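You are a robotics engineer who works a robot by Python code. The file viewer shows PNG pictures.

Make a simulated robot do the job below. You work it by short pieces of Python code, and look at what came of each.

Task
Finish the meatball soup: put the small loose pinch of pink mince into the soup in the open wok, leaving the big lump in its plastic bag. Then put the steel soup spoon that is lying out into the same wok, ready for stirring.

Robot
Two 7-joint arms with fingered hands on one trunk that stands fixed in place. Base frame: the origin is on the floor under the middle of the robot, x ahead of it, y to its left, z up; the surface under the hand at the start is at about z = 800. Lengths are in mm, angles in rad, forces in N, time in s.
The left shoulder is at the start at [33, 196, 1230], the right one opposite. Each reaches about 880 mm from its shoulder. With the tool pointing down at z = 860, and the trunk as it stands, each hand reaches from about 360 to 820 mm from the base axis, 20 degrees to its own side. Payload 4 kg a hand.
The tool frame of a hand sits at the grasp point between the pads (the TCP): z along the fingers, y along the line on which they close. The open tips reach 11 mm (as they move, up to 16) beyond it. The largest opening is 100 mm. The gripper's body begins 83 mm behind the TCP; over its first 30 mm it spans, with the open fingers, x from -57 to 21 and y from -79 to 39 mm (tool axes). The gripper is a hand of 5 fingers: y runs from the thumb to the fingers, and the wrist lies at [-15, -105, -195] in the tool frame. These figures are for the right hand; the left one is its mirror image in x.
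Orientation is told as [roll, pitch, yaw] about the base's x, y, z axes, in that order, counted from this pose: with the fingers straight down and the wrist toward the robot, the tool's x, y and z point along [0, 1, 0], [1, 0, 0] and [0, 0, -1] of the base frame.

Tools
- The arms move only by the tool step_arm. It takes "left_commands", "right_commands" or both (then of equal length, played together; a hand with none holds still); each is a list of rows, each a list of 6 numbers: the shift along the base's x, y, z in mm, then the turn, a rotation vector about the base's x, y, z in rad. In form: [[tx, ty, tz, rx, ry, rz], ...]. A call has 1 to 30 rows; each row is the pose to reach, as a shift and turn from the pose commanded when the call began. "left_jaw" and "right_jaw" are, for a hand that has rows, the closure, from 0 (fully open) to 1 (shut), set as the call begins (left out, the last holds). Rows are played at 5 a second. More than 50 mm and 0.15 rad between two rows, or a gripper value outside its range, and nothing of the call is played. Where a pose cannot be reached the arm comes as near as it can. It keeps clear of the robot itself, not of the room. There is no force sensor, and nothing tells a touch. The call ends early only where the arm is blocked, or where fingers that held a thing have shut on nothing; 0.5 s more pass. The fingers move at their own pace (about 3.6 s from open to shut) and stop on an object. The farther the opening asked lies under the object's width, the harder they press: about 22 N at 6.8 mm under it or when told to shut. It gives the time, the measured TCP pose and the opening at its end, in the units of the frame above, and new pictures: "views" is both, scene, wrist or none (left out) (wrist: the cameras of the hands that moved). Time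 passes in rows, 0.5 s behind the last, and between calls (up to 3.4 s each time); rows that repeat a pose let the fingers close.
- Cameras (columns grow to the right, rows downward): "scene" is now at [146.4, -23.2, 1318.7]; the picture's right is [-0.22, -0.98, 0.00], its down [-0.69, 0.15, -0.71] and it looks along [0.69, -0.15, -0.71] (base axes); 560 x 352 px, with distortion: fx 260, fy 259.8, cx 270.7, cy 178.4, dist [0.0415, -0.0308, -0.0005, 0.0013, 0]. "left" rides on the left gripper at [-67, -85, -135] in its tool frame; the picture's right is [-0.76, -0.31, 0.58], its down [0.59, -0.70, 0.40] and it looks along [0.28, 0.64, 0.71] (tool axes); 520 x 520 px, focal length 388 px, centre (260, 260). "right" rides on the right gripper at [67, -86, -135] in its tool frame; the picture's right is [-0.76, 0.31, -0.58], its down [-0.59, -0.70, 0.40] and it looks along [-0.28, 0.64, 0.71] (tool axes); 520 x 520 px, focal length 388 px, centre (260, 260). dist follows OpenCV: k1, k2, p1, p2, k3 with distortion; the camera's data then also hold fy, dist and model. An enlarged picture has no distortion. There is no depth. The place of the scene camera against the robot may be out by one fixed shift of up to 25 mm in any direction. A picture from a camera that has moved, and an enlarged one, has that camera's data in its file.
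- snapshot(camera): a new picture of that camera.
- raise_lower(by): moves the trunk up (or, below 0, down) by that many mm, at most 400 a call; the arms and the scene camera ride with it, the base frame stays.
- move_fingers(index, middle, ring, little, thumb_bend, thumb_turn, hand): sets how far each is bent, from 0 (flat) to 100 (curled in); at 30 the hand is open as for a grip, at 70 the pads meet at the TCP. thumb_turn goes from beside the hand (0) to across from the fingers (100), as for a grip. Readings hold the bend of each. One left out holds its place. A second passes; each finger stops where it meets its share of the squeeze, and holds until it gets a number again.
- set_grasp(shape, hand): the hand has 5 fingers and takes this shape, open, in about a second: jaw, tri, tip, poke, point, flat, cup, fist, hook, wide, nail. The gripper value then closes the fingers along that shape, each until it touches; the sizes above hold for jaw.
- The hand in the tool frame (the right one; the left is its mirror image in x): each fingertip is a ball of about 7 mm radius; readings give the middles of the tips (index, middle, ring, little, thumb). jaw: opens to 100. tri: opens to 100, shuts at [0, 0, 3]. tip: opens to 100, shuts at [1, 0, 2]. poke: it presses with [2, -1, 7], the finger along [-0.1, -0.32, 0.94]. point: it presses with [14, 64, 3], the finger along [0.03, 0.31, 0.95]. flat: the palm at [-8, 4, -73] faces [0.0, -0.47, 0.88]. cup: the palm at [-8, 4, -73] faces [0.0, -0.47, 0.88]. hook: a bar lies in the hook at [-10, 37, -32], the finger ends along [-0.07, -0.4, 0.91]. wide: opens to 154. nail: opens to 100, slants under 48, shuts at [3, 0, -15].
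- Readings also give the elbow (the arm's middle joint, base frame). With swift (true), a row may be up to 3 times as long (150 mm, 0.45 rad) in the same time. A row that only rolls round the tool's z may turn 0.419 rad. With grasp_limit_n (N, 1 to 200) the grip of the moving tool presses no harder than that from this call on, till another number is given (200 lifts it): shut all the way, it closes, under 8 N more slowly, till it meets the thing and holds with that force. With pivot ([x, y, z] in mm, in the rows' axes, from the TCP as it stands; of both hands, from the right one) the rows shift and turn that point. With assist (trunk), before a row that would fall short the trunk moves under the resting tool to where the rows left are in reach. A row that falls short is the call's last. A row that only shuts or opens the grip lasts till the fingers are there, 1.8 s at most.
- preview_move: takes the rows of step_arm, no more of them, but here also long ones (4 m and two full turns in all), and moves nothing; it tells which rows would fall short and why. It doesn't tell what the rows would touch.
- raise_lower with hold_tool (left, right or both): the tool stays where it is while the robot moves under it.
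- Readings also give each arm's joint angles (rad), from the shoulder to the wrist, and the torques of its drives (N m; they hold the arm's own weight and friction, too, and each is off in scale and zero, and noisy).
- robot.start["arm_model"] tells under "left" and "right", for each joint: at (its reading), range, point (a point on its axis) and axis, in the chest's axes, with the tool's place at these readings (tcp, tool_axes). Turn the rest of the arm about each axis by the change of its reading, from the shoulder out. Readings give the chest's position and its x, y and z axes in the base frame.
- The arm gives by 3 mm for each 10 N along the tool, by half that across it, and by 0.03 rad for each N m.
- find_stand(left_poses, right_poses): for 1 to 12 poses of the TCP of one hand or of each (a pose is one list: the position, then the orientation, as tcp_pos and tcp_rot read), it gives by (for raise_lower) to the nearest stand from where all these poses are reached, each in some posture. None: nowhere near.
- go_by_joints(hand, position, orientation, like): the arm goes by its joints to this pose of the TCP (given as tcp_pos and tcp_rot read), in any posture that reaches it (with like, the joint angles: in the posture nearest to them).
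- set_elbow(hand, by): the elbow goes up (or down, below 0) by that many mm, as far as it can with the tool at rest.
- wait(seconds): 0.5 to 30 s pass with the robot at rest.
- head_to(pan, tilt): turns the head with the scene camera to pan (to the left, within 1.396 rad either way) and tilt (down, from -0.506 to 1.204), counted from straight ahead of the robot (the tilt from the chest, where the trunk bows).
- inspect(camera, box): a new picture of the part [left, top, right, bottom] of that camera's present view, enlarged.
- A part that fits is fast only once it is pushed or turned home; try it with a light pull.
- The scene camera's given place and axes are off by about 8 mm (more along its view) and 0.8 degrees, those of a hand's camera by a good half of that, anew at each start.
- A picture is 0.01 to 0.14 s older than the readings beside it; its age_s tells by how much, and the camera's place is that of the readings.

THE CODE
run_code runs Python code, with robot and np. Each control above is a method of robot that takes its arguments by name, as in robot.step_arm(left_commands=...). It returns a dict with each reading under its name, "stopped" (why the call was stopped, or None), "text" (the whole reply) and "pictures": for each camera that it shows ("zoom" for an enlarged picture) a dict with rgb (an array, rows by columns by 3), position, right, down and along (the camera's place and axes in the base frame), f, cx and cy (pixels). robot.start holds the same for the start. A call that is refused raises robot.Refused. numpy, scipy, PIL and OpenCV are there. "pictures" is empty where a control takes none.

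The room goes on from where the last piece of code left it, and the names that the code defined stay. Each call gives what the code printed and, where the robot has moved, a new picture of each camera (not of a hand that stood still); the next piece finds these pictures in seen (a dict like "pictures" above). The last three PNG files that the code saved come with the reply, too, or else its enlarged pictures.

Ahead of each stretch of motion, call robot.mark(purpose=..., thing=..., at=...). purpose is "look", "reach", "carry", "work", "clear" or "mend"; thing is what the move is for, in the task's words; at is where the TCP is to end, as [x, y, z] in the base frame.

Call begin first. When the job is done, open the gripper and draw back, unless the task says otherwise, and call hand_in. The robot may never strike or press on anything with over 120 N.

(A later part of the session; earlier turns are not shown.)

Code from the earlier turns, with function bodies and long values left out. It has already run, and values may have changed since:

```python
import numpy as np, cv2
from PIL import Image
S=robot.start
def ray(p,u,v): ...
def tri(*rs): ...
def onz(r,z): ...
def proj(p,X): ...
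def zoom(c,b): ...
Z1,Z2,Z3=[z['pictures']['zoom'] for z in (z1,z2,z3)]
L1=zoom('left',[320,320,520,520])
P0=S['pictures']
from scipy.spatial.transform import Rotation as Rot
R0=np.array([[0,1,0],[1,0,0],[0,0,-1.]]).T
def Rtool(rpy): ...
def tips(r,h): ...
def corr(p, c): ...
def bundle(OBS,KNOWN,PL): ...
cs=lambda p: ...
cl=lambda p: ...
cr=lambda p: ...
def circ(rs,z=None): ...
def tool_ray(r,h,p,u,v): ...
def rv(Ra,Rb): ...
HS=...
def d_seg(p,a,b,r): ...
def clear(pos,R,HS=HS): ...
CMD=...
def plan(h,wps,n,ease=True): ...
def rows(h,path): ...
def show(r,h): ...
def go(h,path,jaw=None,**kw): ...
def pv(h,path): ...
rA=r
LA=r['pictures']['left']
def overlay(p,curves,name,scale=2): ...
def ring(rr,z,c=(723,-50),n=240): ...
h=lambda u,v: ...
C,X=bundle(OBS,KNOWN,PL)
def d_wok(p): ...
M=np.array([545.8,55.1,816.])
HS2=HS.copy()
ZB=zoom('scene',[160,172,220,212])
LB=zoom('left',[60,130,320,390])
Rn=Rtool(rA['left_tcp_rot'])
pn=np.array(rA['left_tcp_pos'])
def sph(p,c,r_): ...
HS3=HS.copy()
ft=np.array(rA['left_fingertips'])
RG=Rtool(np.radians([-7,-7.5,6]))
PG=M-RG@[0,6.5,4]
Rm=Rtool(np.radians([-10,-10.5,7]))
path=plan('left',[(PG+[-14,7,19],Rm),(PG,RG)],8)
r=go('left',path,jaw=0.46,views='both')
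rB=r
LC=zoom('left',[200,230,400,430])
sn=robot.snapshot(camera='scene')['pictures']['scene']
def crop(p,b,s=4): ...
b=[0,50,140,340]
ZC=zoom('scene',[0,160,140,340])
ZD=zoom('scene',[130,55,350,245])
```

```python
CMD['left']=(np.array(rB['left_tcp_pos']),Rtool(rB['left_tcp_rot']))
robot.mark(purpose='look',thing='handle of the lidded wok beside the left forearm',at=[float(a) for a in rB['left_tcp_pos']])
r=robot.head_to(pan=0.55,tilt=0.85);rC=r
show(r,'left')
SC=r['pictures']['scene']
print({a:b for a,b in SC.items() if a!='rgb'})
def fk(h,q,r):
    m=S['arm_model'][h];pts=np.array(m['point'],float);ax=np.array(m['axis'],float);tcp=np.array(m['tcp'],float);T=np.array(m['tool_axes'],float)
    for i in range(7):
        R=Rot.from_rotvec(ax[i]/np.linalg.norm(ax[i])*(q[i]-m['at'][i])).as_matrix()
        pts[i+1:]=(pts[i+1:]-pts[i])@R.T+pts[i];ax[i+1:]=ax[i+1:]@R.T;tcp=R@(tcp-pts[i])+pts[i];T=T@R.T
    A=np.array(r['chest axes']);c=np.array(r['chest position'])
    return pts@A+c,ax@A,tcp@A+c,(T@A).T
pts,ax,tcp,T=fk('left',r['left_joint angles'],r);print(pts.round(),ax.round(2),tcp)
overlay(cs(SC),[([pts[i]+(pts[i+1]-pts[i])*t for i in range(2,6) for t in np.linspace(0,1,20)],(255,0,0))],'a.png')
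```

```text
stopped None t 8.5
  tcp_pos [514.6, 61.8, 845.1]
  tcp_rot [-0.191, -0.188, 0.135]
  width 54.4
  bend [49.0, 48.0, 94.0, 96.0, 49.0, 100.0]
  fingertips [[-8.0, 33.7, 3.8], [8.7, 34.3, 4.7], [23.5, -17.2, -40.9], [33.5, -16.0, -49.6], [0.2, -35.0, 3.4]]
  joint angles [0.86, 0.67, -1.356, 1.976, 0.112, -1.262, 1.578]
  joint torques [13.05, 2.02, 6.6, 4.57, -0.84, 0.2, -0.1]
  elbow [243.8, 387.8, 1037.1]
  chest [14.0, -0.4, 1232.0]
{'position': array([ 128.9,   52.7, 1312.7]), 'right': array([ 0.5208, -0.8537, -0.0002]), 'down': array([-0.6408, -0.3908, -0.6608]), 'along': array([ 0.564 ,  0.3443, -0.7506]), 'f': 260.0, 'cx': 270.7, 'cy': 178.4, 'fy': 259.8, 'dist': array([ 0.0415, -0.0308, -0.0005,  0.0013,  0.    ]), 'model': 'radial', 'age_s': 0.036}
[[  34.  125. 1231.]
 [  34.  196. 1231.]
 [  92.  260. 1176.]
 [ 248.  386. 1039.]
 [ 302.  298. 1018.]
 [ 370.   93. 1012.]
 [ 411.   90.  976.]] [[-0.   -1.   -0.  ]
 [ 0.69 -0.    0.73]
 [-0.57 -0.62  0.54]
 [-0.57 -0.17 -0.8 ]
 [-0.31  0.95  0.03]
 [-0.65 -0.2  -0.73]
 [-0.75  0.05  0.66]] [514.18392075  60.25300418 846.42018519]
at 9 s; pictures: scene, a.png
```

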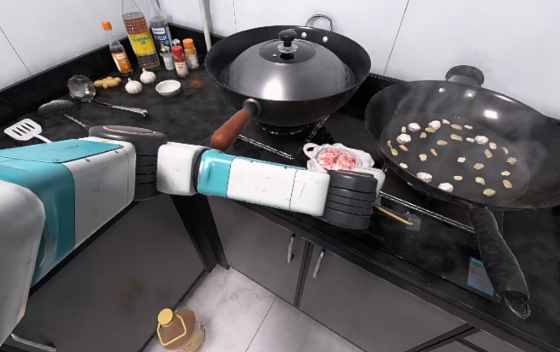

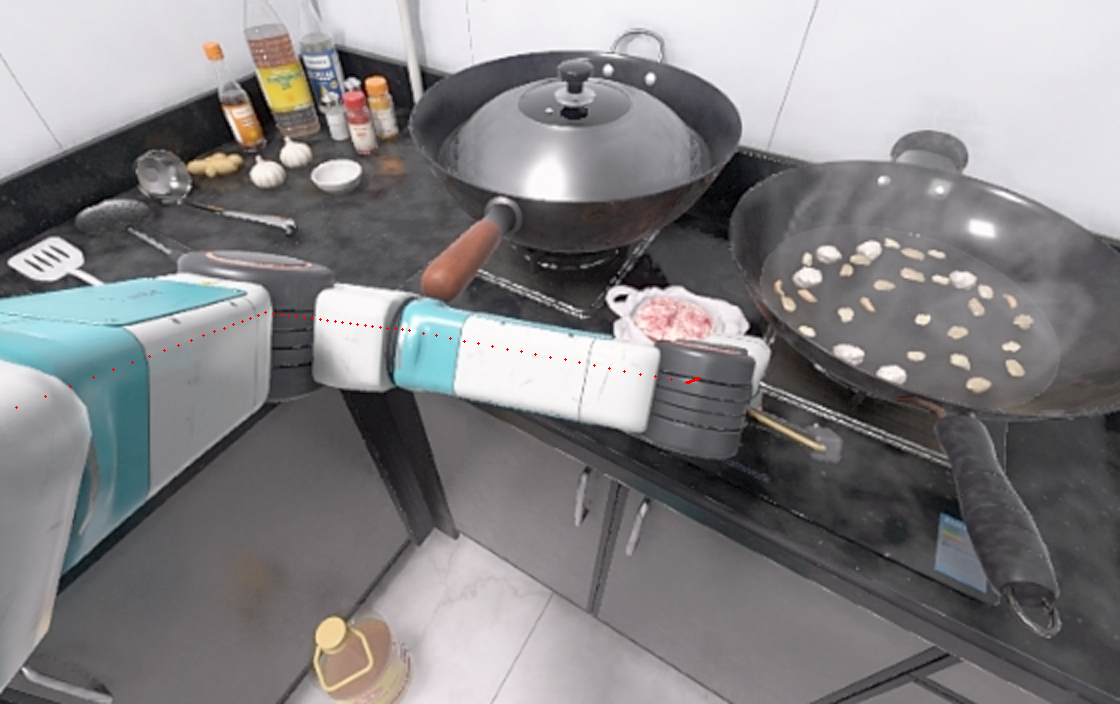

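```python
print('root',tri(ray(cs(SC),*h(503,213)),ray(cs(ZC),73,68)))
print('collar',tri(ray(cs(SC),*h(492,220)),ray(cs(ZC),57,87)))
print('knob',tri(ray(cs(SC),*h(575,70)),ray(cs(sn),15,98)))
print('check ball1',onz(ray(cs(SC),*h(848,353)),882),X['ball1'])
for z in (980,1000,1020): print(z,onz(ray(cs(SC),*h(441,283)),z))
def ik(hh,q,pos,R,r,it=6):
    q=np.array(q,float);lim=np.array(S['arm_model'][hh]['range'])
    for _ in range(it):
        pts,ax,tcp,T=fk(hh,q,r)
        J=np.vstack([np.cross(ax,tcp-pts).T/1000,ax.T]);e=np.r_[(pos-tcp)/1000,rv(T,R)]
        dq=np.linalg.pinv(J)@e
        bad=(q+dq<lim[:,0])|(q+dq>lim[:,1])
        if bad.any():
            J[:,bad]=0;dq=np.linalg.pinv(J)@e
        q=q+dq
    return q
q=S['left_joint angles'];p0=np.array(S['left_tcp_pos']);R1_=Rtool(rA['left_tcp_rot'])
for t in np.linspace(0,1,30):
    q=ik('left',q,p0+(np.array(rA['left_tcp_pos'])-p0)*t,Rot.from_rotvec(rv(R0,R1_)*t).as_matrix()@R0,rC)
print(q.round(2),rA['left_joint angles'],fk('left',q,rC)[0][3])
q=ik('left',rA['left_joint angles'],np.array(rB['left_tcp_pos']),Rtool(rB['left_tcp_rot']),rC);print(q.round(2),rB['left_joint angles'])
def null(hh,q,r,dz):
    _,_,p,R=fk(hh,q,r);z0=fk(hh,q,r)[0][3,2];q=np.array(q,float)
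    for _ in range(400):
        pts,ax,tcp,T=fk(hh,q,r)
        if (pts[3,2]-z0)/dz>=1:break
        J=np.vstack([np.cross(ax,tcp-pts).T/1000,ax.T]);n=np.linalg.svd(J)[2][-1]*0.01
        if (fk(hh,q+n,r)[0][3,2]-pts[3,2])*dz<0:n=-n
        q=ik(hh,q+n,p,R,r,2)
    return q
for dz in (-120,-90,-60,-30,30,60,100,150):
    q=null('left',rC['left_joint angles'],rC,dz);print(dz,q.round(2),fk('left',q,rC)[0][3:6].round().tolist())
```

```text
root (array([506.6, 348.8, 995. ]), [1.8, 1.8])
collar (array([ 474.6,  339.8, 1006.6]), [0.8, 0.8])
knob (array([ 691.8,  367.5, 1074.6]), [1.3, 1.3])
check ball1 [611.3 -25.3 882. ] [614.73207313 -14.49452174 882.30413913]
980 [392.4 345.1 980. ]
1000 [ 375.4  327.7 1000. ]
1020 [ 358.5  310.3 1020. ]
[ 0.7   0.73 -1.19  2.14 -0.03 -1.31  1.59] [0.885, 0.764, -1.41, 2.138, -0.003, -1.316, 1.749] [ 210.45674162  402.26657759 1019.62763936]
[ 0.93  0.68 -1.44  1.97  0.13 -1.25  1.64] [0.86, 0.672, -1.356, 1.979, 0.112, -1.262, 1.578]
-120 [ 0.3   0.34 -0.62  1.98 -0.07 -1.28  0.91] [[140.0, 293.0, 918.0], [225.0, 231.0, 931.0], [370.0, 93.0, 1012.0]]
-90 [ 0.44  0.48 -0.82  1.98 -0.01 -1.28  1.13] [[173.0, 335.0, 949.0], [249.0, 261.0, 953.0], [370.0, 93.0, 1012.0]]
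-60 [ 0.57  0.57 -1.    1.98  0.04 -1.28  1.3 ] [[201.0, 360.0, 979.0], [269.0, 279.0, 975.0], [370.0, 93.0, 1012.0]]
-30 [ 0.72  0.63 -1.18  1.98  0.08 -1.27  1.44] [[225.0, 376.0, 1009.0], [286.0, 291.0, 997.0], [370.0, 93.0, 1012.0]]
30 [ 1.01  0.68 -1.54  1.98  0.14 -1.25  1.71] [[269.0, 389.0, 1070.0], [318.0, 300.0, 1040.0], [370.0, 93.0, 1012.0]]
60 [ 1.15  0.68 -1.71  1.98  0.17 -1.23  1.83] [[288.0, 388.0, 1100.0], [331.0, 299.0, 1062.0], [370.0, 93.0, 1012.0]]
100 [ 1.33  0.64 -1.93  1.98  0.21 -1.2   2.  ] [[311.0, 379.0, 1139.0], [348.0, 293.0, 1090.0], [370.0, 93.0, 1012.0]]
150 [ 1.54  0.55 -2.18  1.98  0.24 -1.15  2.21] [[336.0, 355.0, 1190.0], [366.0, 276.0, 1127.0], [370.0, 93.0, 1012.0]]
at 9 s; pictures: none, as the robot has not moved
```

```python
HA,HB=np.array([507,355,995.]),np.array([358,315,1020.])
def armclear(hh,q,r):
    pts=fk(hh,q,r)[0];o={}
    S_=[(pts[2]+(pts[3]-pts[2])*t,55) for t in np.linspace(0,1,6)]+[(pts[3]+(pts[4]-pts[3])*t,42) for t in np.linspace(0,1,4)]+[(pts[4]+(pts[5]-pts[4])*t,42) for t in np.linspace(0,1,9)]+[(pts[5],55),(pts[6],45)]
    o['lidhandle']=round(min(d_seg(p,HA,HB,20)-s for p,s in S_))
    o['wokhandle']=round(min(d_seg(p,[515,-93,940],[350,-127,975],20)-s for p,s in S_))
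    o['wok']=round(min(d_wok(p)-s for p,s in S_))
    o['elbow']=pts[3].round().tolist();o['q6']=round(q[5],2)
    return o
print('now',armclear('left',rC['left_joint angles'],rC))
RD=Rtool(np.radians([0,-5,-20]));PD=np.array([690,-30,915.])
save=CMD['left']
full=plan('left',[(PG,RG)],4)
CMD['left']=(PG,RG)
full+=plan('left',[(PG+[-22,10,22],Rm),(PG+[-62,30,95],Rm),(PG+[-45,22,165],RG),(np.array([610,15,1005]),RD),(np.array([680,-25,965]),RD),(PD,RD)],22)
CMD['left']=save
for dz in (-60,-90):
    q=null('left',rC['left_joint angles'],rC,dz);print(dz)
    for p,R in full:
        q=ik('left',q,p,R,rC);print(p.round(),armclear('left',q,rC),clear(p,R)['wok'],clear(p,R)['handle'])
pr=robot.preview_move(left_commands=rows('left',full));print({k:v for k,v in pr.items() if k!='pictures'})
```

```text
now {'lidhandle': -4, 'wokhandle': 137, 'wok': 90, 'elbow': [248.0, 386.0, 1039.0], 'q6': -1.26}
-60
[519.  61. 841.] {'lidhandle': 41, 'wokhandle': 134, 'wok': 83, 'elbow': [204.0, 358.0, 979.0], 'q6': np.float64(-1.28)} 13 61
[527.  58. 835.] {'lidhandle': 37, 'wokhandle': 128, 'wok': 71, 'elbow': [211.0, 351.0, 980.0], 'q6': np.float64(-1.28)} 8 55
[534.  56. 828.] {'lidhandle': 34, 'wokhandle': 122, 'wok': 60, 'elbow': [218.0, 344.0, 981.0], 'q6': np.float64(-1.27)} 4 48
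[539.  55. 824.] {'lidhandle': 33, 'wokhandle': 118, 'wok': 53, 'elbow': [223.0, 339.0, 982.0], 'q6': np.float64(-1.27)} 1 45
[533.  57. 829.] {'lidhandle': 34, 'wokhandle': 123, 'wok': 62, 'elbow': [217.0, 346.0, 981.0], 'q6': np.float64(-1.27)} 5 50
[525.  61. 837.] {'lidhandle': 37, 'wokhandle': 131, 'wok': 75, 'elbow': [210.0, 354.0, 981.0], 'q6': np.float64(-1.28)} 9 58
[516.  65. 848.] {'lidhandle': 38, 'wokhandle': 140, 'wok': 90, 'elbow': [202.0, 364.0, 982.0], 'q6': np.float64(-1.29)} 15 67
[503.  71. 864.] {'lidhandle': 36, 'wokhandle': 151, 'wok': 106, 'elbow': [199.0, 373.0, 987.0], 'q6': np.float64(-1.33)} 19 78
[489.  79. 884.] {'lidhandle': 35, 'wokhandle': 164, 'wok': 128, 'elbow': [196.0, 384.0, 993.0], 'q6': np.float64(-1.39)} 29 93
[479.  84. 908.] {'lidhandle': 35, 'wokhandle': 177, 'wok': 148, 'elbow': [197.0, 392.0, 1000.0], 'q6': np.float64(-1.45)} 29 108
[478.  84. 933.] {'lidhandle': 29, 'wokhandle': 186, 'wok': 161, 'elbow': [209.0, 390.0, 1007.0], 'q6': np.float64(-1.53)} 30 121
[483.  82. 965.] {'lidhandle': 17, 'wokhandle': 197, 'wok': 174, 'elbow': [231.0, 381.0, 1018.0], 'q6': np.float64(-1.63)} 31 137
[492.  78. 988.] {'lidhandle': 13, 'wokhandle': 206, 'wok': 183, 'elbow': [250.0, 370.0, 1028.0], 'q6': np.float64(-1.7)} 36 144
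[504.  72. 994.] {'lidhandle': 11, 'wokhandle': 208, 'wok': 179, 'elbow': [260.0, 366.0, 1035.0], 'q6': np.float64(-1.67)} 33 139
[521.  63. 998.] {'lidhandle': 5, 'wokhandle': 207, 'wok': 172, 'elbow': [271.0, 360.0, 1043.0], 'q6': np.float64(-1.61)} 30 133
[ 542.   52. 1001.] {'lidhandle': 3, 'wokhandle': 204, 'wok': 163, 'elbow': [284.0, 350.0, 1051.0], 'q6': np.float64(-1.55)} 38 128
[ 566.   39. 1003.] {'lidhandle': 1, 'wokhandle': 200, 'wok': 156, 'elbow': [297.0, 337.0, 1060.0], 'q6': np.float64(-1.49)} 32 121
[ 589.   27. 1005.] {'lidhandle': -6, 'wokhandle': 197, 'wok': 151, 'elbow': [310.0, 323.0, 1070.0], 'q6': np.float64(-1.43)} 40 119
[ 611.   15. 1005.] {'lidhandle': -5, 'wokhandle': 194, 'wok': 149, 'elbow': [321.0, 308.0, 1079.0], 'q6': np.float64(-1.38)} 55 120
[635.   1. 999.] {'lidhandle': -1, 'wokhandle': 184, 'wok': 144, 'elbow': [331.0, 288.0, 1083.0], 'q6': np.float64(-1.33)} 75 122
[658. -13. 987.] {'lidhandle': 10, 'wokhandle': 173, 'wok': 137, 'elbow': [338.0, 266.0, 1086.0], 'q6': np.float64(-1.26)} 88 124
[675. -22. 973.] {'lidhandle': 21, 'wokhandle': 162, 'wok': 129, 'elbow': [342.0, 249.0, 1087.0], 'q6': np.float64(-1.2)} 97 113
[683. -26. 959.] {'lidhandle': 25, 'wokhandle': 152, 'wok': 120, 'elbow': [342.0, 240.0, 1085.0], 'q6': np.float64(-1.16)} 91 102
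[687. -29. 942.] {'lidhandle': 27, 'wokhandle': 141, 'wok': 108, 'elbow': [341.0, 235.0, 1081.0], 'q6': np.float64(-1.12)} 80 89
[689. -30. 927.] {'lidhandle': 28, 'wokhandle': 131, 'wok': 96, 'elbow': [339.0, 231.0, 1076.0], 'q6': np.float64(-1.08)} 68 77
[690. -30. 915.] {'lidhandle': 28, 'wokhandle': 124, 'wok': 86, 'elbow': [337.0, 229.0, 1072.0], 'q6': np.float64(-1.05)} 57 67
-90
[519.  61. 841.] {'lidhandle': 70, 'wokhandle': 134, 'wok': 83, 'elbow': [177.0, 332.0, 950.0], 'q6': np.float64(-1.28)} 13 61
[527.  58. 835.] {'lidhandle': 68, 'wokhandle': 128, 'wok': 71, 'elbow': [185.0, 326.0, 951.0], 'q6': np.float64(-1.28)} 8 55
[534.  56. 828.] {'lidhandle': 66, 'wokhandle': 122, 'wok': 60, 'elbow': [193.0, 320.0, 952.0], 'q6': np.float64(-1.28)} 4 48
[539.  55. 824.] {'lidhandle': 65, 'wokhandle': 118, 'wok': 53, 'elbow': [198.0, 316.0, 953.0], 'q6': np.float64(-1.28)} 1 45
[533.  57. 829.] {'lidhandle': 66, 'wokhandle': 123, 'wok': 62, 'elbow': [192.0, 322.0, 952.0], 'q6': np.float64(-1.28)} 5 50
[525.  61. 837.] {'lidhandle': 66, 'wokhandle': 131, 'wok': 75, 'elbow': [184.0, 329.0, 952.0], 'q6': np.float64(-1.28)} 9 58
[516.  65. 848.] {'lidhandle': 67, 'wokhandle': 140, 'wok': 90, 'elbow': [176.0, 339.0, 952.0], 'q6': np.float64(-1.29)} 15 67
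[503.  71. 864.] {'lidhandle': 64, 'wokhandle': 151, 'wok': 106, 'elbow': [172.0, 348.0, 955.0], 'q6': np.float64(-1.34)} 19 78
[489.  79. 884.] {'lidhandle': 60, 'wokhandle': 164, 'wok': 128, 'elbow': [169.0, 357.0, 959.0], 'q6': np.float64(-1.4)} 29 93
[479.  84. 908.] {'lidhandle': 57, 'wokhandle': 177, 'wok': 148, 'elbow': [171.0, 364.0, 964.0], 'q6': np.float64(-1.47)} 29 108
[478.  84. 933.] {'lidhandle': 49, 'wokhandle': 186, 'wok': 161, 'elbow': [185.0, 361.0, 970.0], 'q6': np.float64(-1.56)} 30 121
[483.  82. 965.] {'lidhandle': 33, 'wokhandle': 197, 'wok': 174, 'elbow': [211.0, 351.0, 980.0], 'q6': np.float64(-1.67)} 31 137
[492.  78. 988.] {'lidhandle': 23, 'wokhandle': 206, 'wok': 183, 'elbow': [234.0, 339.0, 990.0], 'q6': np.float64(-1.75)} 36 144
[504.  72. 994.] {'lidhandle': 17, 'wokhandle': 208, 'wok': 179, 'elbow': [245.0, 336.0, 998.0], 'q6': np.float64(-1.72)} 33 139
[521.  63. 998.] {'lidhandle': 8, 'wokhandle': 207, 'wok': 172, 'elbow': [257.0, 331.0, 1007.0], 'q6': np.float64(-1.68)} 30 133
[ 542.   52. 1001.] {'lidhandle': 2, 'wokhandle': 204, 'wok': 163, 'elbow': [272.0, 322.0, 1017.0], 'q6': np.float64(-1.62)} 38 128
[ 566.   39. 1003.] {'lidhandle': -3, 'wokhandle': 200, 'wok': 156, 'elbow': [286.0, 311.0, 1027.0], 'q6': np.float64(-1.56)} 32 121
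[ 589.   27. 1005.] {'lidhandle': -12, 'wokhandle': 197, 'wok': 151, 'elbow': [300.0, 298.0, 1039.0], 'q6': np.float64(-1.51)} 40 119
[ 611.   15. 1005.] {'lidhandle': -13, 'wokhandle': 194, 'wok': 149, 'elbow': [313.0, 285.0, 1050.0], 'q6': np.float64(-1.45)} 55 120
[635.   1. 999.] {'lidhandle': -4, 'wokhandle': 184, 'wok': 144, 'elbow': [322.0, 266.0, 1057.0], 'q6': np.float64(-1.4)} 75 122
[658. -13. 987.] {'lidhandle': 11, 'wokhandle': 173, 'wok': 137, 'elbow': [330.0, 246.0, 1063.0], 'q6': np.float64(-1.32)} 88 124
[675. -22. 973.] {'lidhandle': 24, 'wokhandle': 162, 'wok': 129, 'elbow': [334.0, 231.0, 1066.0], 'q6': np.float64(-1.26)} 97 113
[683. -26. 959.] {'lidhandle': 29, 'wokhandle': 152, 'wok': 120, 'elbow': [334.0, 224.0, 1065.0], 'q6': np.float64(-1.21)} 91 102
[687. -29. 942.] {'lidhandle': 33, 'wokhandle': 141, 'wok': 108, 'elbow': [332.0, 219.0, 1061.0], 'q6': np.float64(-1.17)} 80 89
[689. -30. 927.] {'lidhandle': 35, 'wokhandle': 131, 'wok': 96, 'elbow': [330.0, 216.0, 1057.0], 'q6': np.float64(-1.13)} 68 77
[690. -30. 915.] {'lidhandle': 36, 'wokhandle': 124, 'wok': 86, 'elbow': [328.0, 214.0, 1054.0], 'q6': np.float64(-1.1)} 57 67
{'stopped': None, 'text': 'every row is in reach\nleft fingertips at the last pose, as now bent (base frame): [[719.0, -51.0, 915.0], [725.0, -34.0, 915.0], [679.0, -2.0, 955.0], [682.0, 7.0, 963.0], [658.0, -19.0, 910.0]]', 'every row is in reach': '', 'left fingertips at the last pose, as now bent (base frame)': [[719.0, -51.0, 915.0], [725.0, -34.0, 915.0], [679.0, -2.0, 955.0], [682.0, 7.0, 963.0], [658.0, -19.0, 910.0]]}
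at 9 s; pictures: scene
```

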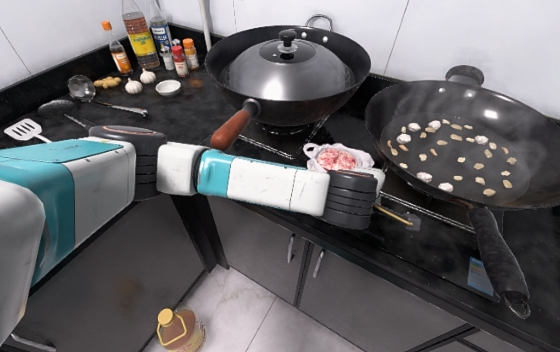

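```python
def swivel(hh,q,r):
    pts=fk(hh,q,r)[0];a=pts[5]-pts[1];a/=np.linalg.norm(a);e=pts[3]-pts[1];e-=a*(e@a);u=np.array([0,0,1.]);u-=a*(u@a);u/=np.linalg.norm(u)
    return np.arctan2(e@np.cross(u,a),e@u)
def iks(hh,q,pos,R,r,sw):
    q=ik(hh,q,pos,R,r,3)
    for _ in range(3):
        pts,ax,tcp,T=fk(hh,q,r);J=np.vstack([np.cross(ax,tcp-pts).T/1000,ax.T]);n=np.linalg.svd(J)[2][-1]
        s0=swivel(hh,q,r);g=(swivel(hh,q+n*1e-3,r)-s0)/1e-3
        q=ik(hh,q+n*np.clip((sw-s0)/g,-.2,.2),pos,R,r,2)
    return q
print([np.degrees(swivel('left',x['left_joint angles'],x)).round() for x in (S,rA,rB)])
def up(r,dz): q=dict(r);q['chest position']=np.array(r['chest position'])+[0,0,dz];return q
for de,dT in ((0,100),(0,150),(-20,150),(0,200)):
  for mode in (0,1):
    q=np.array(rC['left_joint angles']) if de==0 else null('left',rC['left_joint angles'],rC,de)
    sw=swivel('left',q,rC);f=(lambda q,p,R,r:ik('left',q,p,R,r)) if mode==0 else (lambda q,p,R,r:iks('left',q,p,R,r,sw))
    o=[]
    for z in np.linspace(0,dT,7):
        q=f(q,*CMD['left'],up(rC,z));o.append(armclear('left',q,up(rC,z))['lidhandle'])
    o2=[]
    for p,R in full:
        q=f(q,p,R,up(rC,dT));o2.append(armclear('left',q,up(rC,dT))['lidhandle'])
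    print(de,dT,mode,o,o2,q.round(2))
print(robot.find_stand(right_poses=[[670,-410,845,0,0,0]])['text'])
```

```text
[np.float64(120.0), np.float64(106.0), np.float64(109.0)]
0 100 0 [-4, 0, 3, 8, 13, 18, 24] [21, 18, 16, 15, 16, 18, 23, 29, 38, 50, 60, 72, 81, 85, 89, 94, 102, 110, 115, 112, 112, 114, 114, 113, 113, 112] [ 1.15  0.16 -1.41  0.93  0.72 -0.72  0.66]
0 100 1 [-3, 0, 4, 8, 13, 18, 24] [22, 18, 16, 16, 16, 19, 24, 29, 39, 50, 59, 70, 79, 81, 82, 86, 92, 97, 99, 99, 102, 106, 108, 108, 108, 107] [ 1.12  0.16 -1.36  0.93  0.69 -0.73  0.63]
0 150 0 [-4, 1, 8, 16, 24, 33, 42] [41, 40, 38, 38, 38, 40, 42, 47, 56, 66, 77, 91, 102, 106, 110, 115, 123, 133, 145, 147, 148, 151, 153, 154, 156, 157] [ 1.11  0.08 -1.48  0.73  0.75 -0.57  0.63]
0 150 1 [-3, 2, 8, 16, 24, 33, 42] [41, 40, 38, 39, 38, 40, 42, 47, 56, 66, 76, 89, 100, 102, 103, 106, 111, 119, 127, 129, 134, 140, 144, 146, 149, 152] [ 1.07  0.07 -1.38  0.73  0.7  -0.6   0.58]
-20 150 0 [10, 13, 18, 24, 31, 38, 47] [45, 43, 41, 41, 41, 43, 45, 50, 58, 67, 76, 87, 95, 96, 98, 102, 109, 119, 129, 131, 134, 139, 143, 146, 149, 151] [ 1.07  0.07 -1.36  0.73  0.69 -0.6   0.57]
-20 150 1 [10, 13, 18, 24, 31, 38, 46] [45, 43, 41, 41, 41, 43, 46, 51, 59, 68, 76, 85, 93, 93, 92, 94, 99, 107, 114, 116, 122, 131, 136, 140, 144, 148] [ 1.04  0.07 -1.28  0.73  0.65 -0.62  0.53]
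0 200 0 [-4, 3, 13, 24, 36, 49, 63] [63, 63, 65, 66, 64, 62, 63, 66, 73, 83, 94, 109, 122, 125, 130, 137, 145, 156, 169, 177, 186, 192, 197, 200, 205, 214] [ 1.06 -0.12 -1.5   0.29  1.04 -0.37  0.3 ]
0 200 1 [-3, 4, 13, 24, 36, 49, 63] [63, 63, 65, 66, 64, 62, 63, 66, 73, 83, 93, 108, 120, 122, 124, 127, 132, 140, 149, 160, 169, 179, 186, 193, 200, 213] [ 1.05 -0.12 -1.4   0.29  0.95 -0.38  0.28]
by: -300.0
at 9 s; pictures: scene
```

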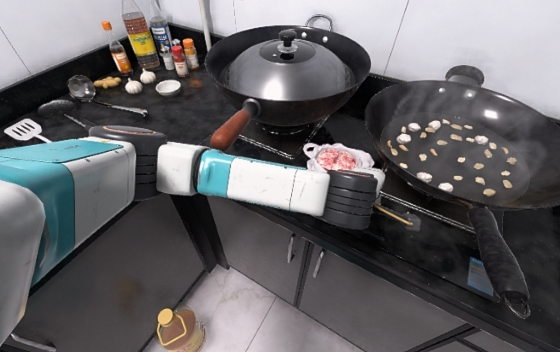

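```python
for rpy in ([0,0,0],[-12,0,0],[0,-10,0]):
    R=Rtool(np.radians(rpy))
    path=plan('right',[(np.array([670,-410,842]),R)],16)
    print(rpy);pv('right',path)
    for dT in (0,100,130,150):
        q=np.array(rC['right_joint angles'])
        for p,Rr in path:q=ik('right',q,p,Rr,up(rC,dT))
        pts,_,tcp,_=fk('right',q,up(rC,dT))
        print(dT,q.round(2),tcp.round(),np.linalg.norm(pts[5]-pts[1]).round())
print(robot.find_stand(left_poses=[[690,-30,915,0,-0.09,-0.35],[539,55,824,-.12,-.13,.1]])['text'])
```

```text
[0, 0, 0]
every row is in reach
right fingertips at the last pose, as now bent (base frame): [[724.0, -403.0, 843.0], [726.0, -420.0, 839.0], [726.0, -437.0, 843.0], [722.0, -452.0, 864.0], [611.0, -409.0, 841.0]]
0 [ 0.86  0.71 -0.64  0.99  0.9  -0.9   0.02] [ 670. -410.  842.] 610.0
100 [ 0.87  0.54 -0.63  0.59  0.98 -0.66 -0.24] [ 670. -410.  842.] 649.0
130 [ 1.01  0.38 -0.55  0.14  1.17 -0.53 -0.65] [ 669. -409.  842.] 663.0
150 [ -93.56 -131.1  1161.91    2.4  -997.85 -153.07 -143.84] [ 312. -246. 1162.] 296.0
[-12, 0, 0]
every row is in reach
right fingertips at the last pose, as now bent (base frame): [[724.0, -403.0, 842.0], [726.0, -421.0, 842.0], [726.0, -436.0, 849.0], [722.0, -447.0, 873.0], [611.0, -410.0, 841.0]]
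0 [ 0.87  0.71 -0.74  1.09  0.65 -0.94  0.19] [ 670. -410.  842.] 597.0
100 [ 0.83  0.56 -0.74  0.75  0.62 -0.68  0.08] [ 670. -410.  842.] 636.0
130 [ 0.86  0.48 -0.73  0.56  0.66 -0.57 -0.01] [ 670. -410.  842.] 651.0
150 [ 0.92  0.39 -0.71  0.32  0.75 -0.45 -0.18] [ 670. -410.  842.] 661.0
[0, -10, 0]
every row is in reach
right fingertips at the last pose, as now bent (base frame): [[723.0, -403.0, 853.0], [725.0, -420.0, 849.0], [725.0, -437.0, 853.0], [717.0, -452.0, 873.0], [612.0, -409.0, 830.0]]
0 [ 0.73  0.77 -0.6   1.13  0.85 -0.71  0.11] [ 670. -410.  842.] 590.0
100 [ 0.73  0.62 -0.63  0.78  0.99 -0.48 -0.15] [ 670. -410.  842.] 633.0
130 [ 0.77  0.54 -0.64  0.59  1.15 -0.4  -0.38] [ 670. -410.  842.] 649.0
150 [ 0.82  0.46 -0.58  0.38  1.37 -0.36 -0.71] [ 670. -410.  842.] 660.0
by: -200.0
at 9 s; pictures: scene
```

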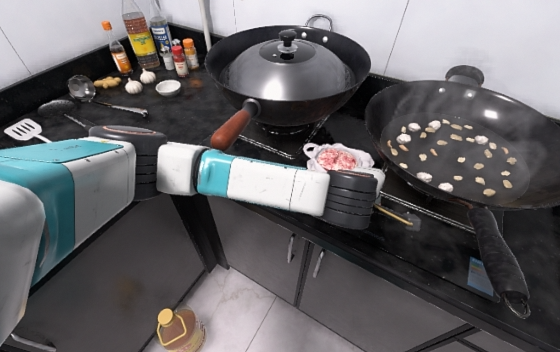

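```python
robot.mark(purpose='mend',thing='lift the left forearm clear of the lidded wok handle',at=[float(a) for a in rB['left_tcp_pos']])
r=robot.raise_lower(by=135,hold_tool='both');rD=r
show(r,'left');show(r,'right');print(r['chest axes'],r['head pan, tilt'])
print(armclear('left',r['left_joint angles'],r))
q=np.array(r['left_joint angles']);o=[]
for p,R in full:
    q=ik('left',q,p,R,r);o.append(armclear('left',q,r)['lidhandle'])
print(o)
```

```text
stopped None t 11.2
  tcp_pos [514.4, 60.7, 846.7]
  tcp_rot [-0.191, -0.187, 0.132]
  width 54.4
  bend [49.0, 48.0, 94.0, 96.0, 49.0, 100.0]
  fingertips [[-8.0, 33.7, 3.8], [8.7, 34.3, 4.7], [23.5, -17.2, -40.9], [33.5, -16.0, -49.6], [0.2, -35.0, 3.4]]
  joint angles [0.688, 0.545, -1.436, 1.58, -0.115, -0.972, 1.719]
  joint torques [13.79, 2.18, 5.79, 4.94, -0.59, 0.02, -0.16]
  elbow [217.5, 348.6, 1128.2]
  chest [3.1, -0.6, 1367.2]
stopped None t 11.2
  tcp_pos [473.1, -407.8, 1314.7]
  tcp_rot [0.001, 0.002, 0.001]
  width 100.1
  bend [30.0, 30.0, 30.0, 30.0, 30.0, 98.0]
  fingertips [[6.0, 54.3, 0.4], [-11.6, 57.1, 4.2], [-28.4, 56.8, 0.0], [-42.9, 52.4, -22.0], [-0.3, -58.5, 2.4]]
  joint angles [0.953, 1.278, -0.368, 1.89, 1.288, -1.607, 0.412]
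  joint torques [10.97, 8.35, 7.41, 0.74, -0.15, 0.64, -0.11]
  elbow [128.5, -519.0, 1326.9]
  chest [3.1, -0.6, 1367.2]
[[1.0, -0.0002, -0.0092], [0.0002, 1.0, 0.0001], [0.0092, -0.0001, 1.0]] [0.548, 0.848]
{'lidhandle': 41, 'wokhandle': 137, 'wok': 90, 'elbow': [220.0, 348.0, 1129.0], 'q6': -0.97}
[40, 38, 36, 36, 36, 38, 40, 45, 54, 64, 75, 90, 101, 105, 108, 113, 121, 131, 142, 143, 145, 149, 151, 153, 155, 157]
at 11 s; pictures: scene
```

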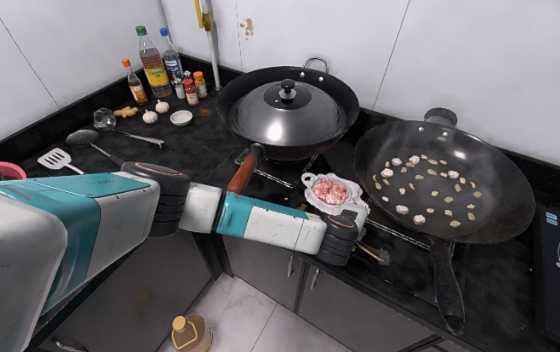

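```python
print('mince',tri(ray(cl(LC),260,203),ray(cl(LA),*h(687,656)),ray(cl(L1),308,238)))
CMD['left']=(np.array(rD['left_tcp_pos']),Rtool(rD['left_tcp_rot']))
robot.mark(purpose='reach',thing='small loose pinch of pink mince',at=[float(a) for a in PG.round()])
path=plan('left',[(PG+[-9,3,10],Rtool(np.radians([-8.5,-9,6.5]))),(PG,RG)],6)
for p,R in path: print(p.round(),clear(p,R,HS2))
r=go('left',path,views='both');rE=r
LD=zoom('left',[180,230,400,450])
print([proj(cl(LD),q).round() for q in list(tips(r,'left')[[0,1,4]])+[M]],tips(r,'left'))
```

```text
mince (array([545.7,  55. , 814.7]), [0.2, 0.2, 0.0])
[517.  60. 845.] {'wok': 13, 'i': 8, 'knob': 25, 'bag': 38, 'handle': 62, 'tipz': array([848.9, 844.5, 835. ])}
[522.  60. 841.] {'wok': 10, 'i': 8, 'knob': 23, 'bag': 32, 'handle': 59, 'tipz': array([844.8, 840.6, 831.6])}
[528.  58. 836.] {'wok': 7, 'i': 8, 'knob': 19, 'bag': 26, 'handle': 55, 'tipz': array([839.7, 835.7, 827.4])}
[533.  57. 832.] {'wok': 4, 'i': 8, 'knob': 16, 'bag': 19, 'handle': 50, 'tipz': array([834.2, 830.5, 822.9])}
[537.  56. 827.] {'wok': 2, 'i': 8, 'knob': 14, 'bag': 14, 'handle': 47, 'tipz': array([829.3, 825.8, 818.9])}
[539.  55. 824.] {'wok': 1, 'i': 8, 'knob': 13, 'bag': 12, 'handle': 45, 'tipz': array([826.2, 822.9, 816.4])}
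stopped None t 12.8
  tcp_pos [539.1, 54.3, 825.7]
  tcp_rot [-0.123, -0.132, 0.105]
  width 54.4
  bend [49.0, 48.0, 94.0, 96.0, 49.0, 100.0]
  fingertips [[-8.0, 33.7, 3.8], [8.7, 34.3, 4.7], [23.5, -17.2, -40.9], [33.5, -16.0, -49.6], [0.2, -35.0, 3.4]]
  joint angles [0.74, 0.454, -1.45, 1.408, 0.002, -0.929, 1.611]
  joint torques [13.58, 0.53, 4.97, 2.96, -0.42, 0.18, -0.24]
  elbow [238.8, 320.7, 1130.0]
  chest [2.7, -0.7, 1367.3]
  cmd [538.8  54.9 824.4]
[array([204.,  89.]), array([147., 134.]), array([294., 417.]), array([231., 232.])] [[573.5689909   49.48027039 827.3699919 ]
 [572.8201131   65.95593226 824.53243167]
 [514.23759463  80.17724191 860.8159387 ]
 [513.29901229  91.13105328 868.31681062]
 [505.06336065  50.49309259 817.72412149]]
at 13 s; pictures: scene, left, 055_zoom.png
```

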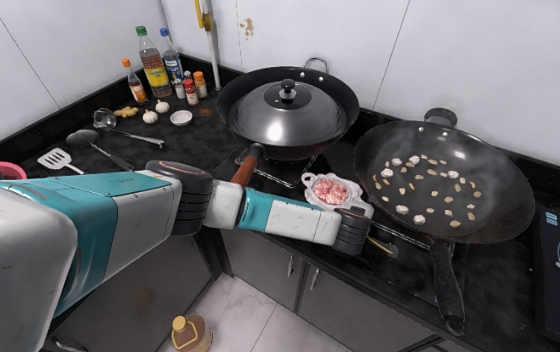

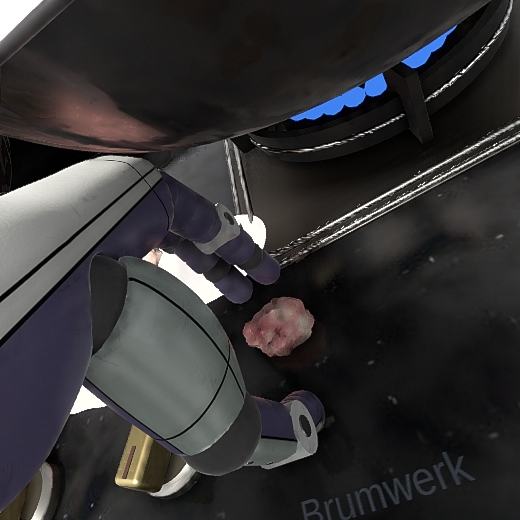

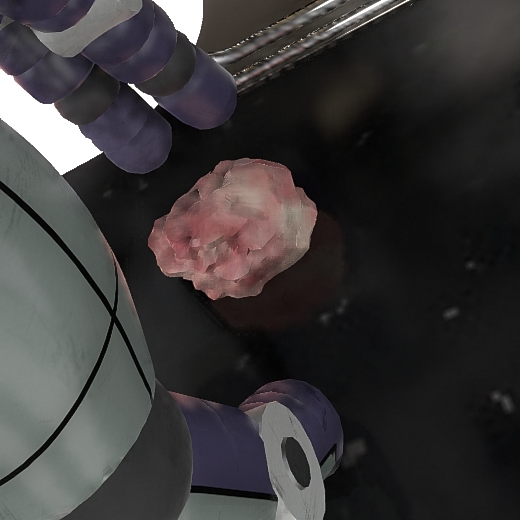

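```python
PG2=PG+[0,0.8,-3.5]
path=[(PG+(PG2-PG)*t,RG) for t in (0.35,0.7,1,1)]
r=go('left',path,jaw=1.0,grasp_limit_n=6,views='wrist');rF=r
LE=zoom('left',[180,230,400,450]);print(tips(r,'left'))
```

```text
stopped None t 14.1
  tcp_pos [538.8, 53.6, 824.1]
  tcp_rot [-0.125, -0.131, 0.103]
  width 31.0
  bend [61.0, 59.0, 94.0, 96.0, 53.0, 100.0]
  fingertips [[-8.9, 17.3, 4.9], [9.0, 19.9, 4.9], [23.5, -17.2, -40.9], [33.5, -16.0, -49.6], [0.4, -27.8, 3.4]]
  joint angles [0.74, 0.45, -1.449, 1.4, 0.007, -0.922, 1.606]
  joint torques [12.06, 1.91, 3.98, 2.4, -0.3, -0.15, -0.24]
  elbow [239.9, 316.4, 1129.1]
  chest [2.2, -0.8, 1366.2]
  cmd [538.8  55.7 820.9]
[[557.31915188  46.02247682 822.63980954]
 [558.34710036  63.98369774 820.76688002]
 [514.02396588  79.60624834 859.18166445]
 [513.11609141  90.57769598 866.66050798]
 [511.83185325  50.78525712 817.07459726]]
at 14 s; pictures: scene, left, 058_zoom.png
```

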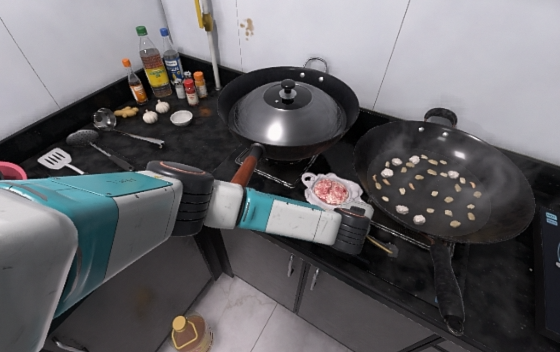

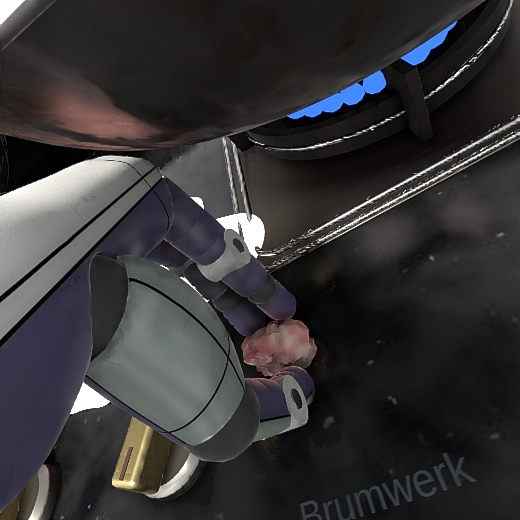

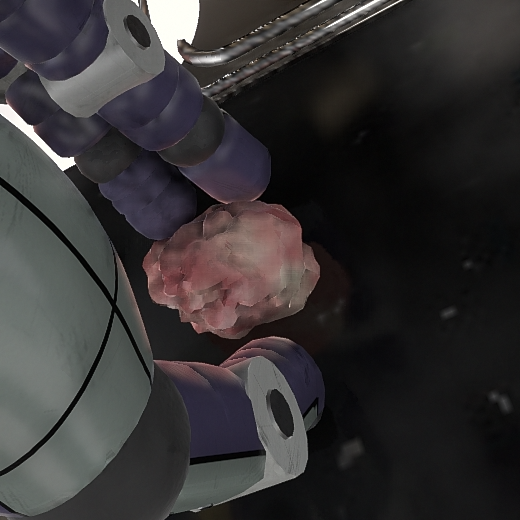

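```python
RD=Rtool(np.radians([0,-6,-15]));PD=np.array([690,-30,915.])
robot.mark(purpose='carry',thing='small loose pinch of pink mince',at=[690,-30,915])
path=[(PG2+[-1.5,0,3.5],RG)]
save=CMD['left'];CMD['left']=path[0]
path+=plan('left',[(PG+[-22,8,22],Rm),(PG+[-55,24,75],Rm)],6);CMD['left']=save
for p,R in path: print(p.round(),clear(p,R,HS))
r=go('left',path,views='wrist');rG=r
print(armclear('left',r['left_joint angles'],r))
LF=zoom('left',[180,230,400,450])
```

```text
[537.  56. 824.] {'wok': 3, 'i': 8, 'knob': 12, 'bag': 17, 'handle': 46, 'tipz': array([824.2, 819.2, 814.7])}
[531.  58. 830.] {'wok': 6, 'i': 8, 'knob': 14, 'bag': 23, 'handle': 51, 'tipz': array([830.4, 825.1, 819.9])}
[522.  61. 841.] {'wok': 11, 'i': 8, 'knob': 22, 'bag': 34, 'handle': 60, 'tipz': array([841.9, 836.3, 829.8])}
[510.  66. 856.] {'wok': 15, 'i': 4, 'knob': 28, 'bag': 47, 'handle': 70, 'tipz': array([857.3, 851.5, 844.4])}
[499.  71. 873.] {'wok': 20, 'i': 4, 'knob': 35, 'bag': 60, 'handle': 81, 'tipz': array([874.6, 868.8, 861.7])}
[489.  76. 889.] {'wok': 25, 'i': 2, 'knob': 48, 'bag': 73, 'handle': 92, 'tipz': array([890.8, 885. , 877.9])}
[484.  79. 899.] {'wok': 25, 'i': 2, 'knob': 57, 'bag': 82, 'handle': 99, 'tipz': array([901.2, 895.4, 888.3])}
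stopped None t 16.6
  tcp_pos [484.2, 78.7, 897.9]
  tcp_rot [-0.175, -0.185, 0.121]
  width 0.3
  bend [72.0, 72.0, 97.0, 99.0, 68.0, 100.0]
  fingertips [[-8.2, 3.2, 0.5], [8.7, 0.9, 3.3], [23.1, -18.4, -45.5], [32.1, -18.8, -53.4], [-0.3, -11.9, 4.1]]
  joint angles [0.698, 0.679, -1.414, 1.85, -0.058, -1.112, 1.658]
  joint torques [12.38, 2.06, 6.0, 5.04, -0.63, 0.11, -0.16]
  elbow [211.4, 387.3, 1149.5]
  chest [3.8, -0.7, 1366.1]
  cmd [483.8  78.9 899.4]
{'lidhandle': 59, 'wokhandle': 168, 'wok': 138, 'elbow': [209.0, 388.0, 1148.0], 'q6': -1.11}
at 17 s; pictures: scene, left, 061_zoom.png
```

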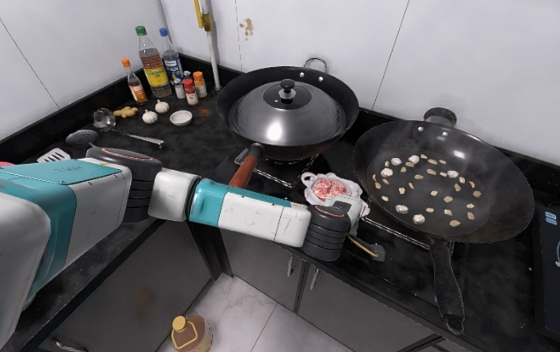

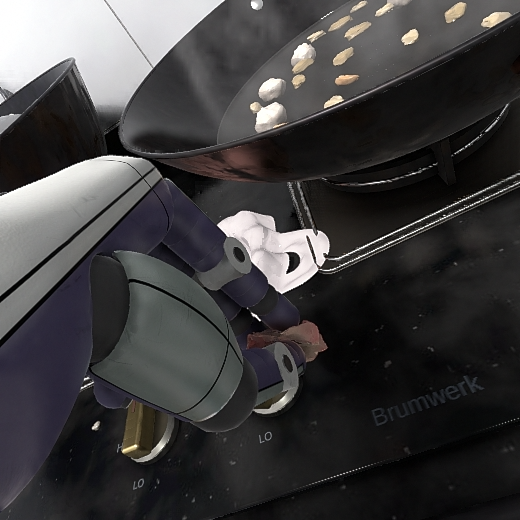

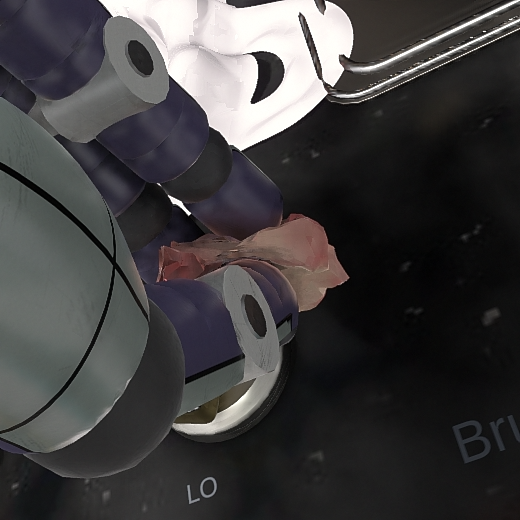

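```python
PD=np.array([690,-35,912.])
path=plan('left',[(np.array([480,80,950]),Rm),(np.array([510,66,1000]),RG),(np.array([605,12,1008]),RD),(np.array([675,-27,965]),RD),(PD,RD)],15)
q=np.array(rG['left_joint angles'])
for p,R in path:
    q=ik('left',q,p,R,rG);print(p.round(),clear(p,R)['wok'],clear(p,R)['handle'],armclear('left',q,rG))
pr=robot.preview_move(left_commands=rows('left',path));print(pr['text'])
if pr['text'].startswith('every row'):
    r=go('left',path,views='both');rH=r
    LG=zoom('left',[180,230,400,450])
```

```text
[482.  80. 914.] 23 107 {'lidhandle': 66, 'wokhandle': 174, 'wok': 147, 'elbow': [210.0, 393.0, 1154.0], 'q6': np.float64(-1.15)}
[480.  80. 933.] 26 117 {'lidhandle': 74, 'wokhandle': 182, 'wok': 158, 'elbow': [213.0, 398.0, 1161.0], 'q6': np.float64(-1.19)}
[480.  80. 955.] 30 130 {'lidhandle': 83, 'wokhandle': 192, 'wok': 170, 'elbow': [217.0, 401.0, 1169.0], 'q6': np.float64(-1.23)}
[491.  75. 982.] 31 140 {'lidhandle': 94, 'wokhandle': 201, 'wok': 179, 'elbow': [233.0, 397.0, 1181.0], 'q6': np.float64(-1.29)}
[ 510.   66. 1000.] 36 137 {'lidhandle': 101, 'wokhandle': 204, 'wok': 179, 'elbow': [252.0, 384.0, 1189.0], 'q6': np.float64(-1.33)}
[ 529.   56. 1003.] 36 128 {'lidhandle': 105, 'wokhandle': 202, 'wok': 171, 'elbow': [264.0, 374.0, 1197.0], 'q6': np.float64(-1.27)}
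[ 551.   43. 1006.] 36 120 {'lidhandle': 111, 'wokhandle': 198, 'wok': 162, 'elbow': [279.0, 361.0, 1205.0], 'q6': np.float64(-1.19)}
[ 576.   29. 1007.] 37 114 {'lidhandle': 121, 'wokhandle': 194, 'wok': 155, 'elbow': [294.0, 344.0, 1213.0], 'q6': np.float64(-1.12)}
[ 601.   14. 1008.] 52 114 {'lidhandle': 132, 'wokhandle': 190, 'wok': 151, 'elbow': [309.0, 324.0, 1222.0], 'q6': np.float64(-1.04)}
[ 629.   -2. 1002.] 73 116 {'lidhandle': 133, 'wokhandle': 179, 'wok': 145, 'elbow': [321.0, 296.0, 1224.0], 'q6': np.float64(-0.97)}
[657. -17. 985.] 87 116 {'lidhandle': 135, 'wokhandle': 162, 'wok': 132, 'elbow': [329.0, 262.0, 1221.0], 'q6': np.float64(-0.89)}
[675. -27. 966.] 93 102 {'lidhandle': 140, 'wokhandle': 148, 'wok': 121, 'elbow': [332.0, 234.0, 1217.0], 'q6': np.float64(-0.81)}
[683. -31. 946.] 82 87 {'lidhandle': 144, 'wokhandle': 134, 'wok': 107, 'elbow': [331.0, 213.0, 1212.0], 'q6': np.float64(-0.74)}
[688. -34. 926.] 67 72 {'lidhandle': 149, 'wokhandle': 121, 'wok': 93, 'elbow': [329.0, 195.0, 1207.0], 'q6': np.float64(-0.67)}
[690. -35. 912.] 55 61 {'lidhandle': 153, 'wokhandle': 111, 'wok': 83, 'elbow': [327.0, 182.0, 1203.0], 'q6': np.float64(-0.62)}
every row is in reach
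left fingertips at the last pose, as now bent (base frame): [[691.0, -43.0, 910.0], [694.0, -26.0, 907.0], [673.0, -6.0, 957.0], [675.0, 3.0, 965.0], [679.0, -32.0, 907.0]]
stopped None t 21.1
  tcp_pos [689.8, -34.5, 910.8]
  tcp_rot [0.003, -0.101, -0.264]
  width 0.3
  bend [72.0, 72.0, 100.0, 100.0, 68.0, 100.0]
  fingertips [[-8.2, 3.2, 0.5], [9.0, 0.4, 4.6], [22.6, -18.8, -54.7], [32.4, -17.2, -63.3], [-0.8, -11.3, 2.5]]
  joint angles [1.065, 0.044, -1.408, 0.705, 0.627, -0.628, 0.735]
  joint torques [20.16, -1.97, 4.46, 3.24, -0.2, 0.72, -0.15]
  elbow [323.3, 183.3, 1203.4]
  chest [3.6, -0.7, 1366.2]
  cmd [690. -35. 912.]
at 21 s; pictures: scene, left, 065_zoom.png
```

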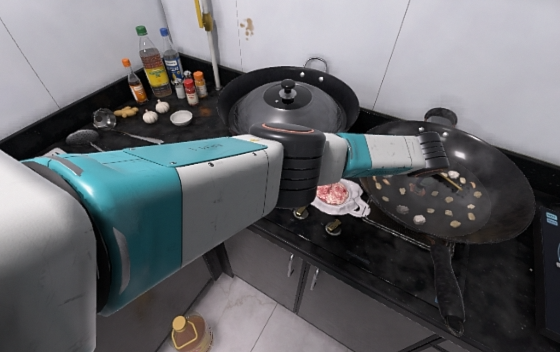

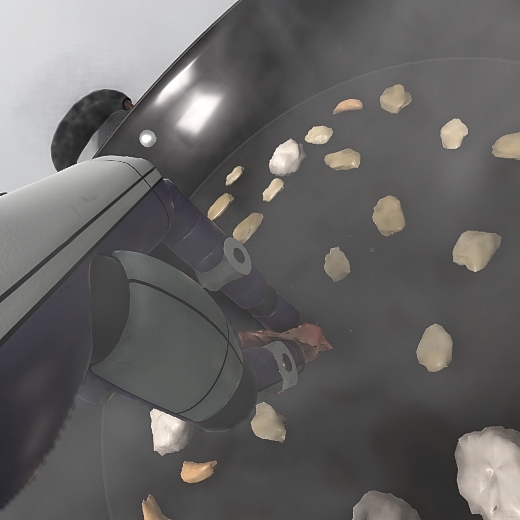

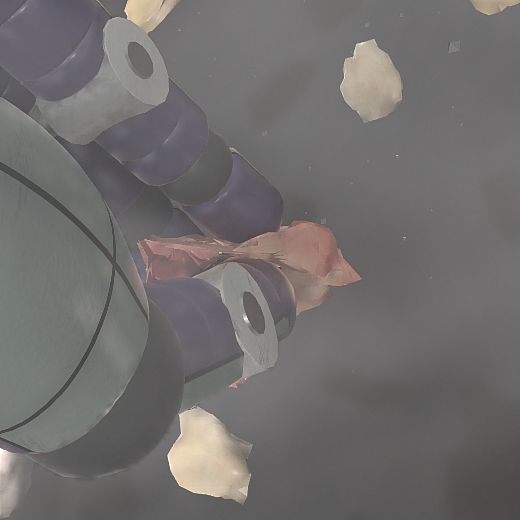

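```python
robot.mark(purpose='clear',thing='small loose pinch of pink mince',at=[688,-34,930])
path=[(PD,RD),(PD+[0,0,0.5],RD),(PD+[0,0,1],RD),(PD+[0,0,2],RD),(PD+[0,0,4],RD),(PD+[-1,0,9],RD),(PD+[-2,1,18],RD)]
r=go('left',path,jaw=0.45,views='both');rI=r
LH=zoom('left',[150,220,450,520])
```

```text
stopped None t 24.2
  tcp_pos [688.8, -33.9, 928.9]
  tcp_rot [0.003, -0.101, -0.264]
  width 54.9
  bend [48.0, 48.0, 94.0, 96.0, 48.0, 100.0]
  fingertips [[-9.4, 35.5, 3.7], [8.6, 33.8, 4.4], [24.4, -17.5, -40.9], [33.1, -15.8, -49.3], [0.0, -34.4, 2.9]]
  joint angles [1.096, 0.084, -1.44, 0.798, 0.637, -0.677, 0.78]
  joint torques [20.61, -1.75, 4.87, 3.12, -0.37, 0.57, -0.11]
  elbow [327.0, 195.2, 1205.5]
  chest [2.8, -1.2, 1366.4]
  cmd [688. -34. 930.]
at 24 s; pictures: scene, left, 068_zoom.png
```

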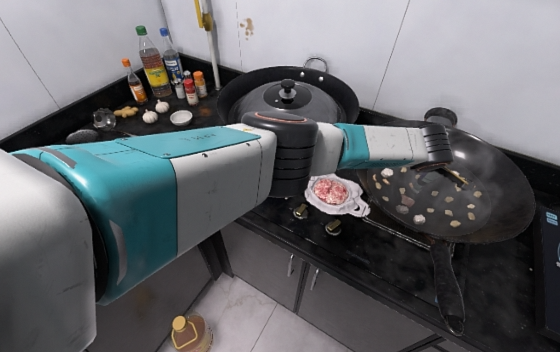

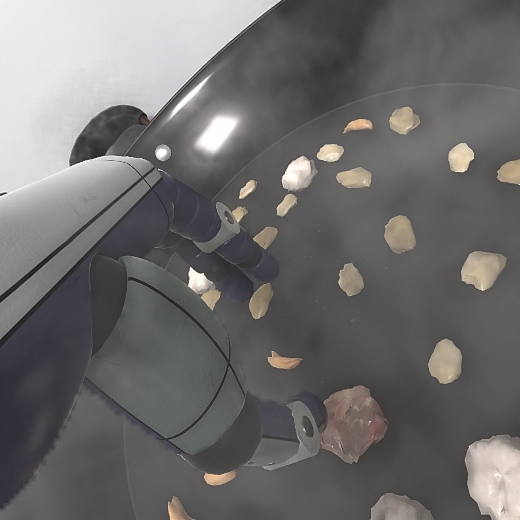

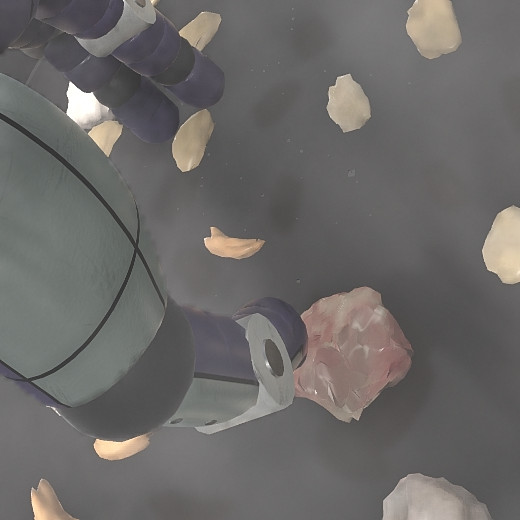

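```python
M0=np.array([P0['scene']['right'],P0['scene']['down'],P0['scene']['along']]).T
shift=M0@C['s'][:3];print(shift)
def cs2(p):
    q=corr(p,np.r_[0,0,0,C['s'][3:]]);q['position']=q['position']+shift;return q
ZE=zoom('scene',[365,150,485,235]);ZF=zoom('scene',[30,85,190,185]);LI=zoom('left',[150,220,450,520])
for n in ('ball1','ball3','p7','p8'):print(n,proj(cs2(ZE),X[n]).round(),proj(cl(LI),X[n]).round())
for z in (850,870,885):print(onz(ray(cl(LH),352,353),z),proj(cs2(ZE),onz(ray(cl(LH),352,353),z)))
```

```text
[-8.41119871 14.7047604  -3.14871371]
ball1 [186. 243.] [433. 546.]
ball3 [126.  94.] [ 81. 354.]
p7 [299. 246.] [512. 243.]
p8 [118. 199.] [260. 633.]
[671.6 -18.1 850. ] [193.9473346  213.24587433]
[662.3 -23.1 870. ] [209.66847012 208.12687147]
[655.3 -26.8 885. ] [222.02226961 204.06976254]
at 24 s; pictures: 070_zoom.png, 071_zoom.png, 072_zoom.png
```

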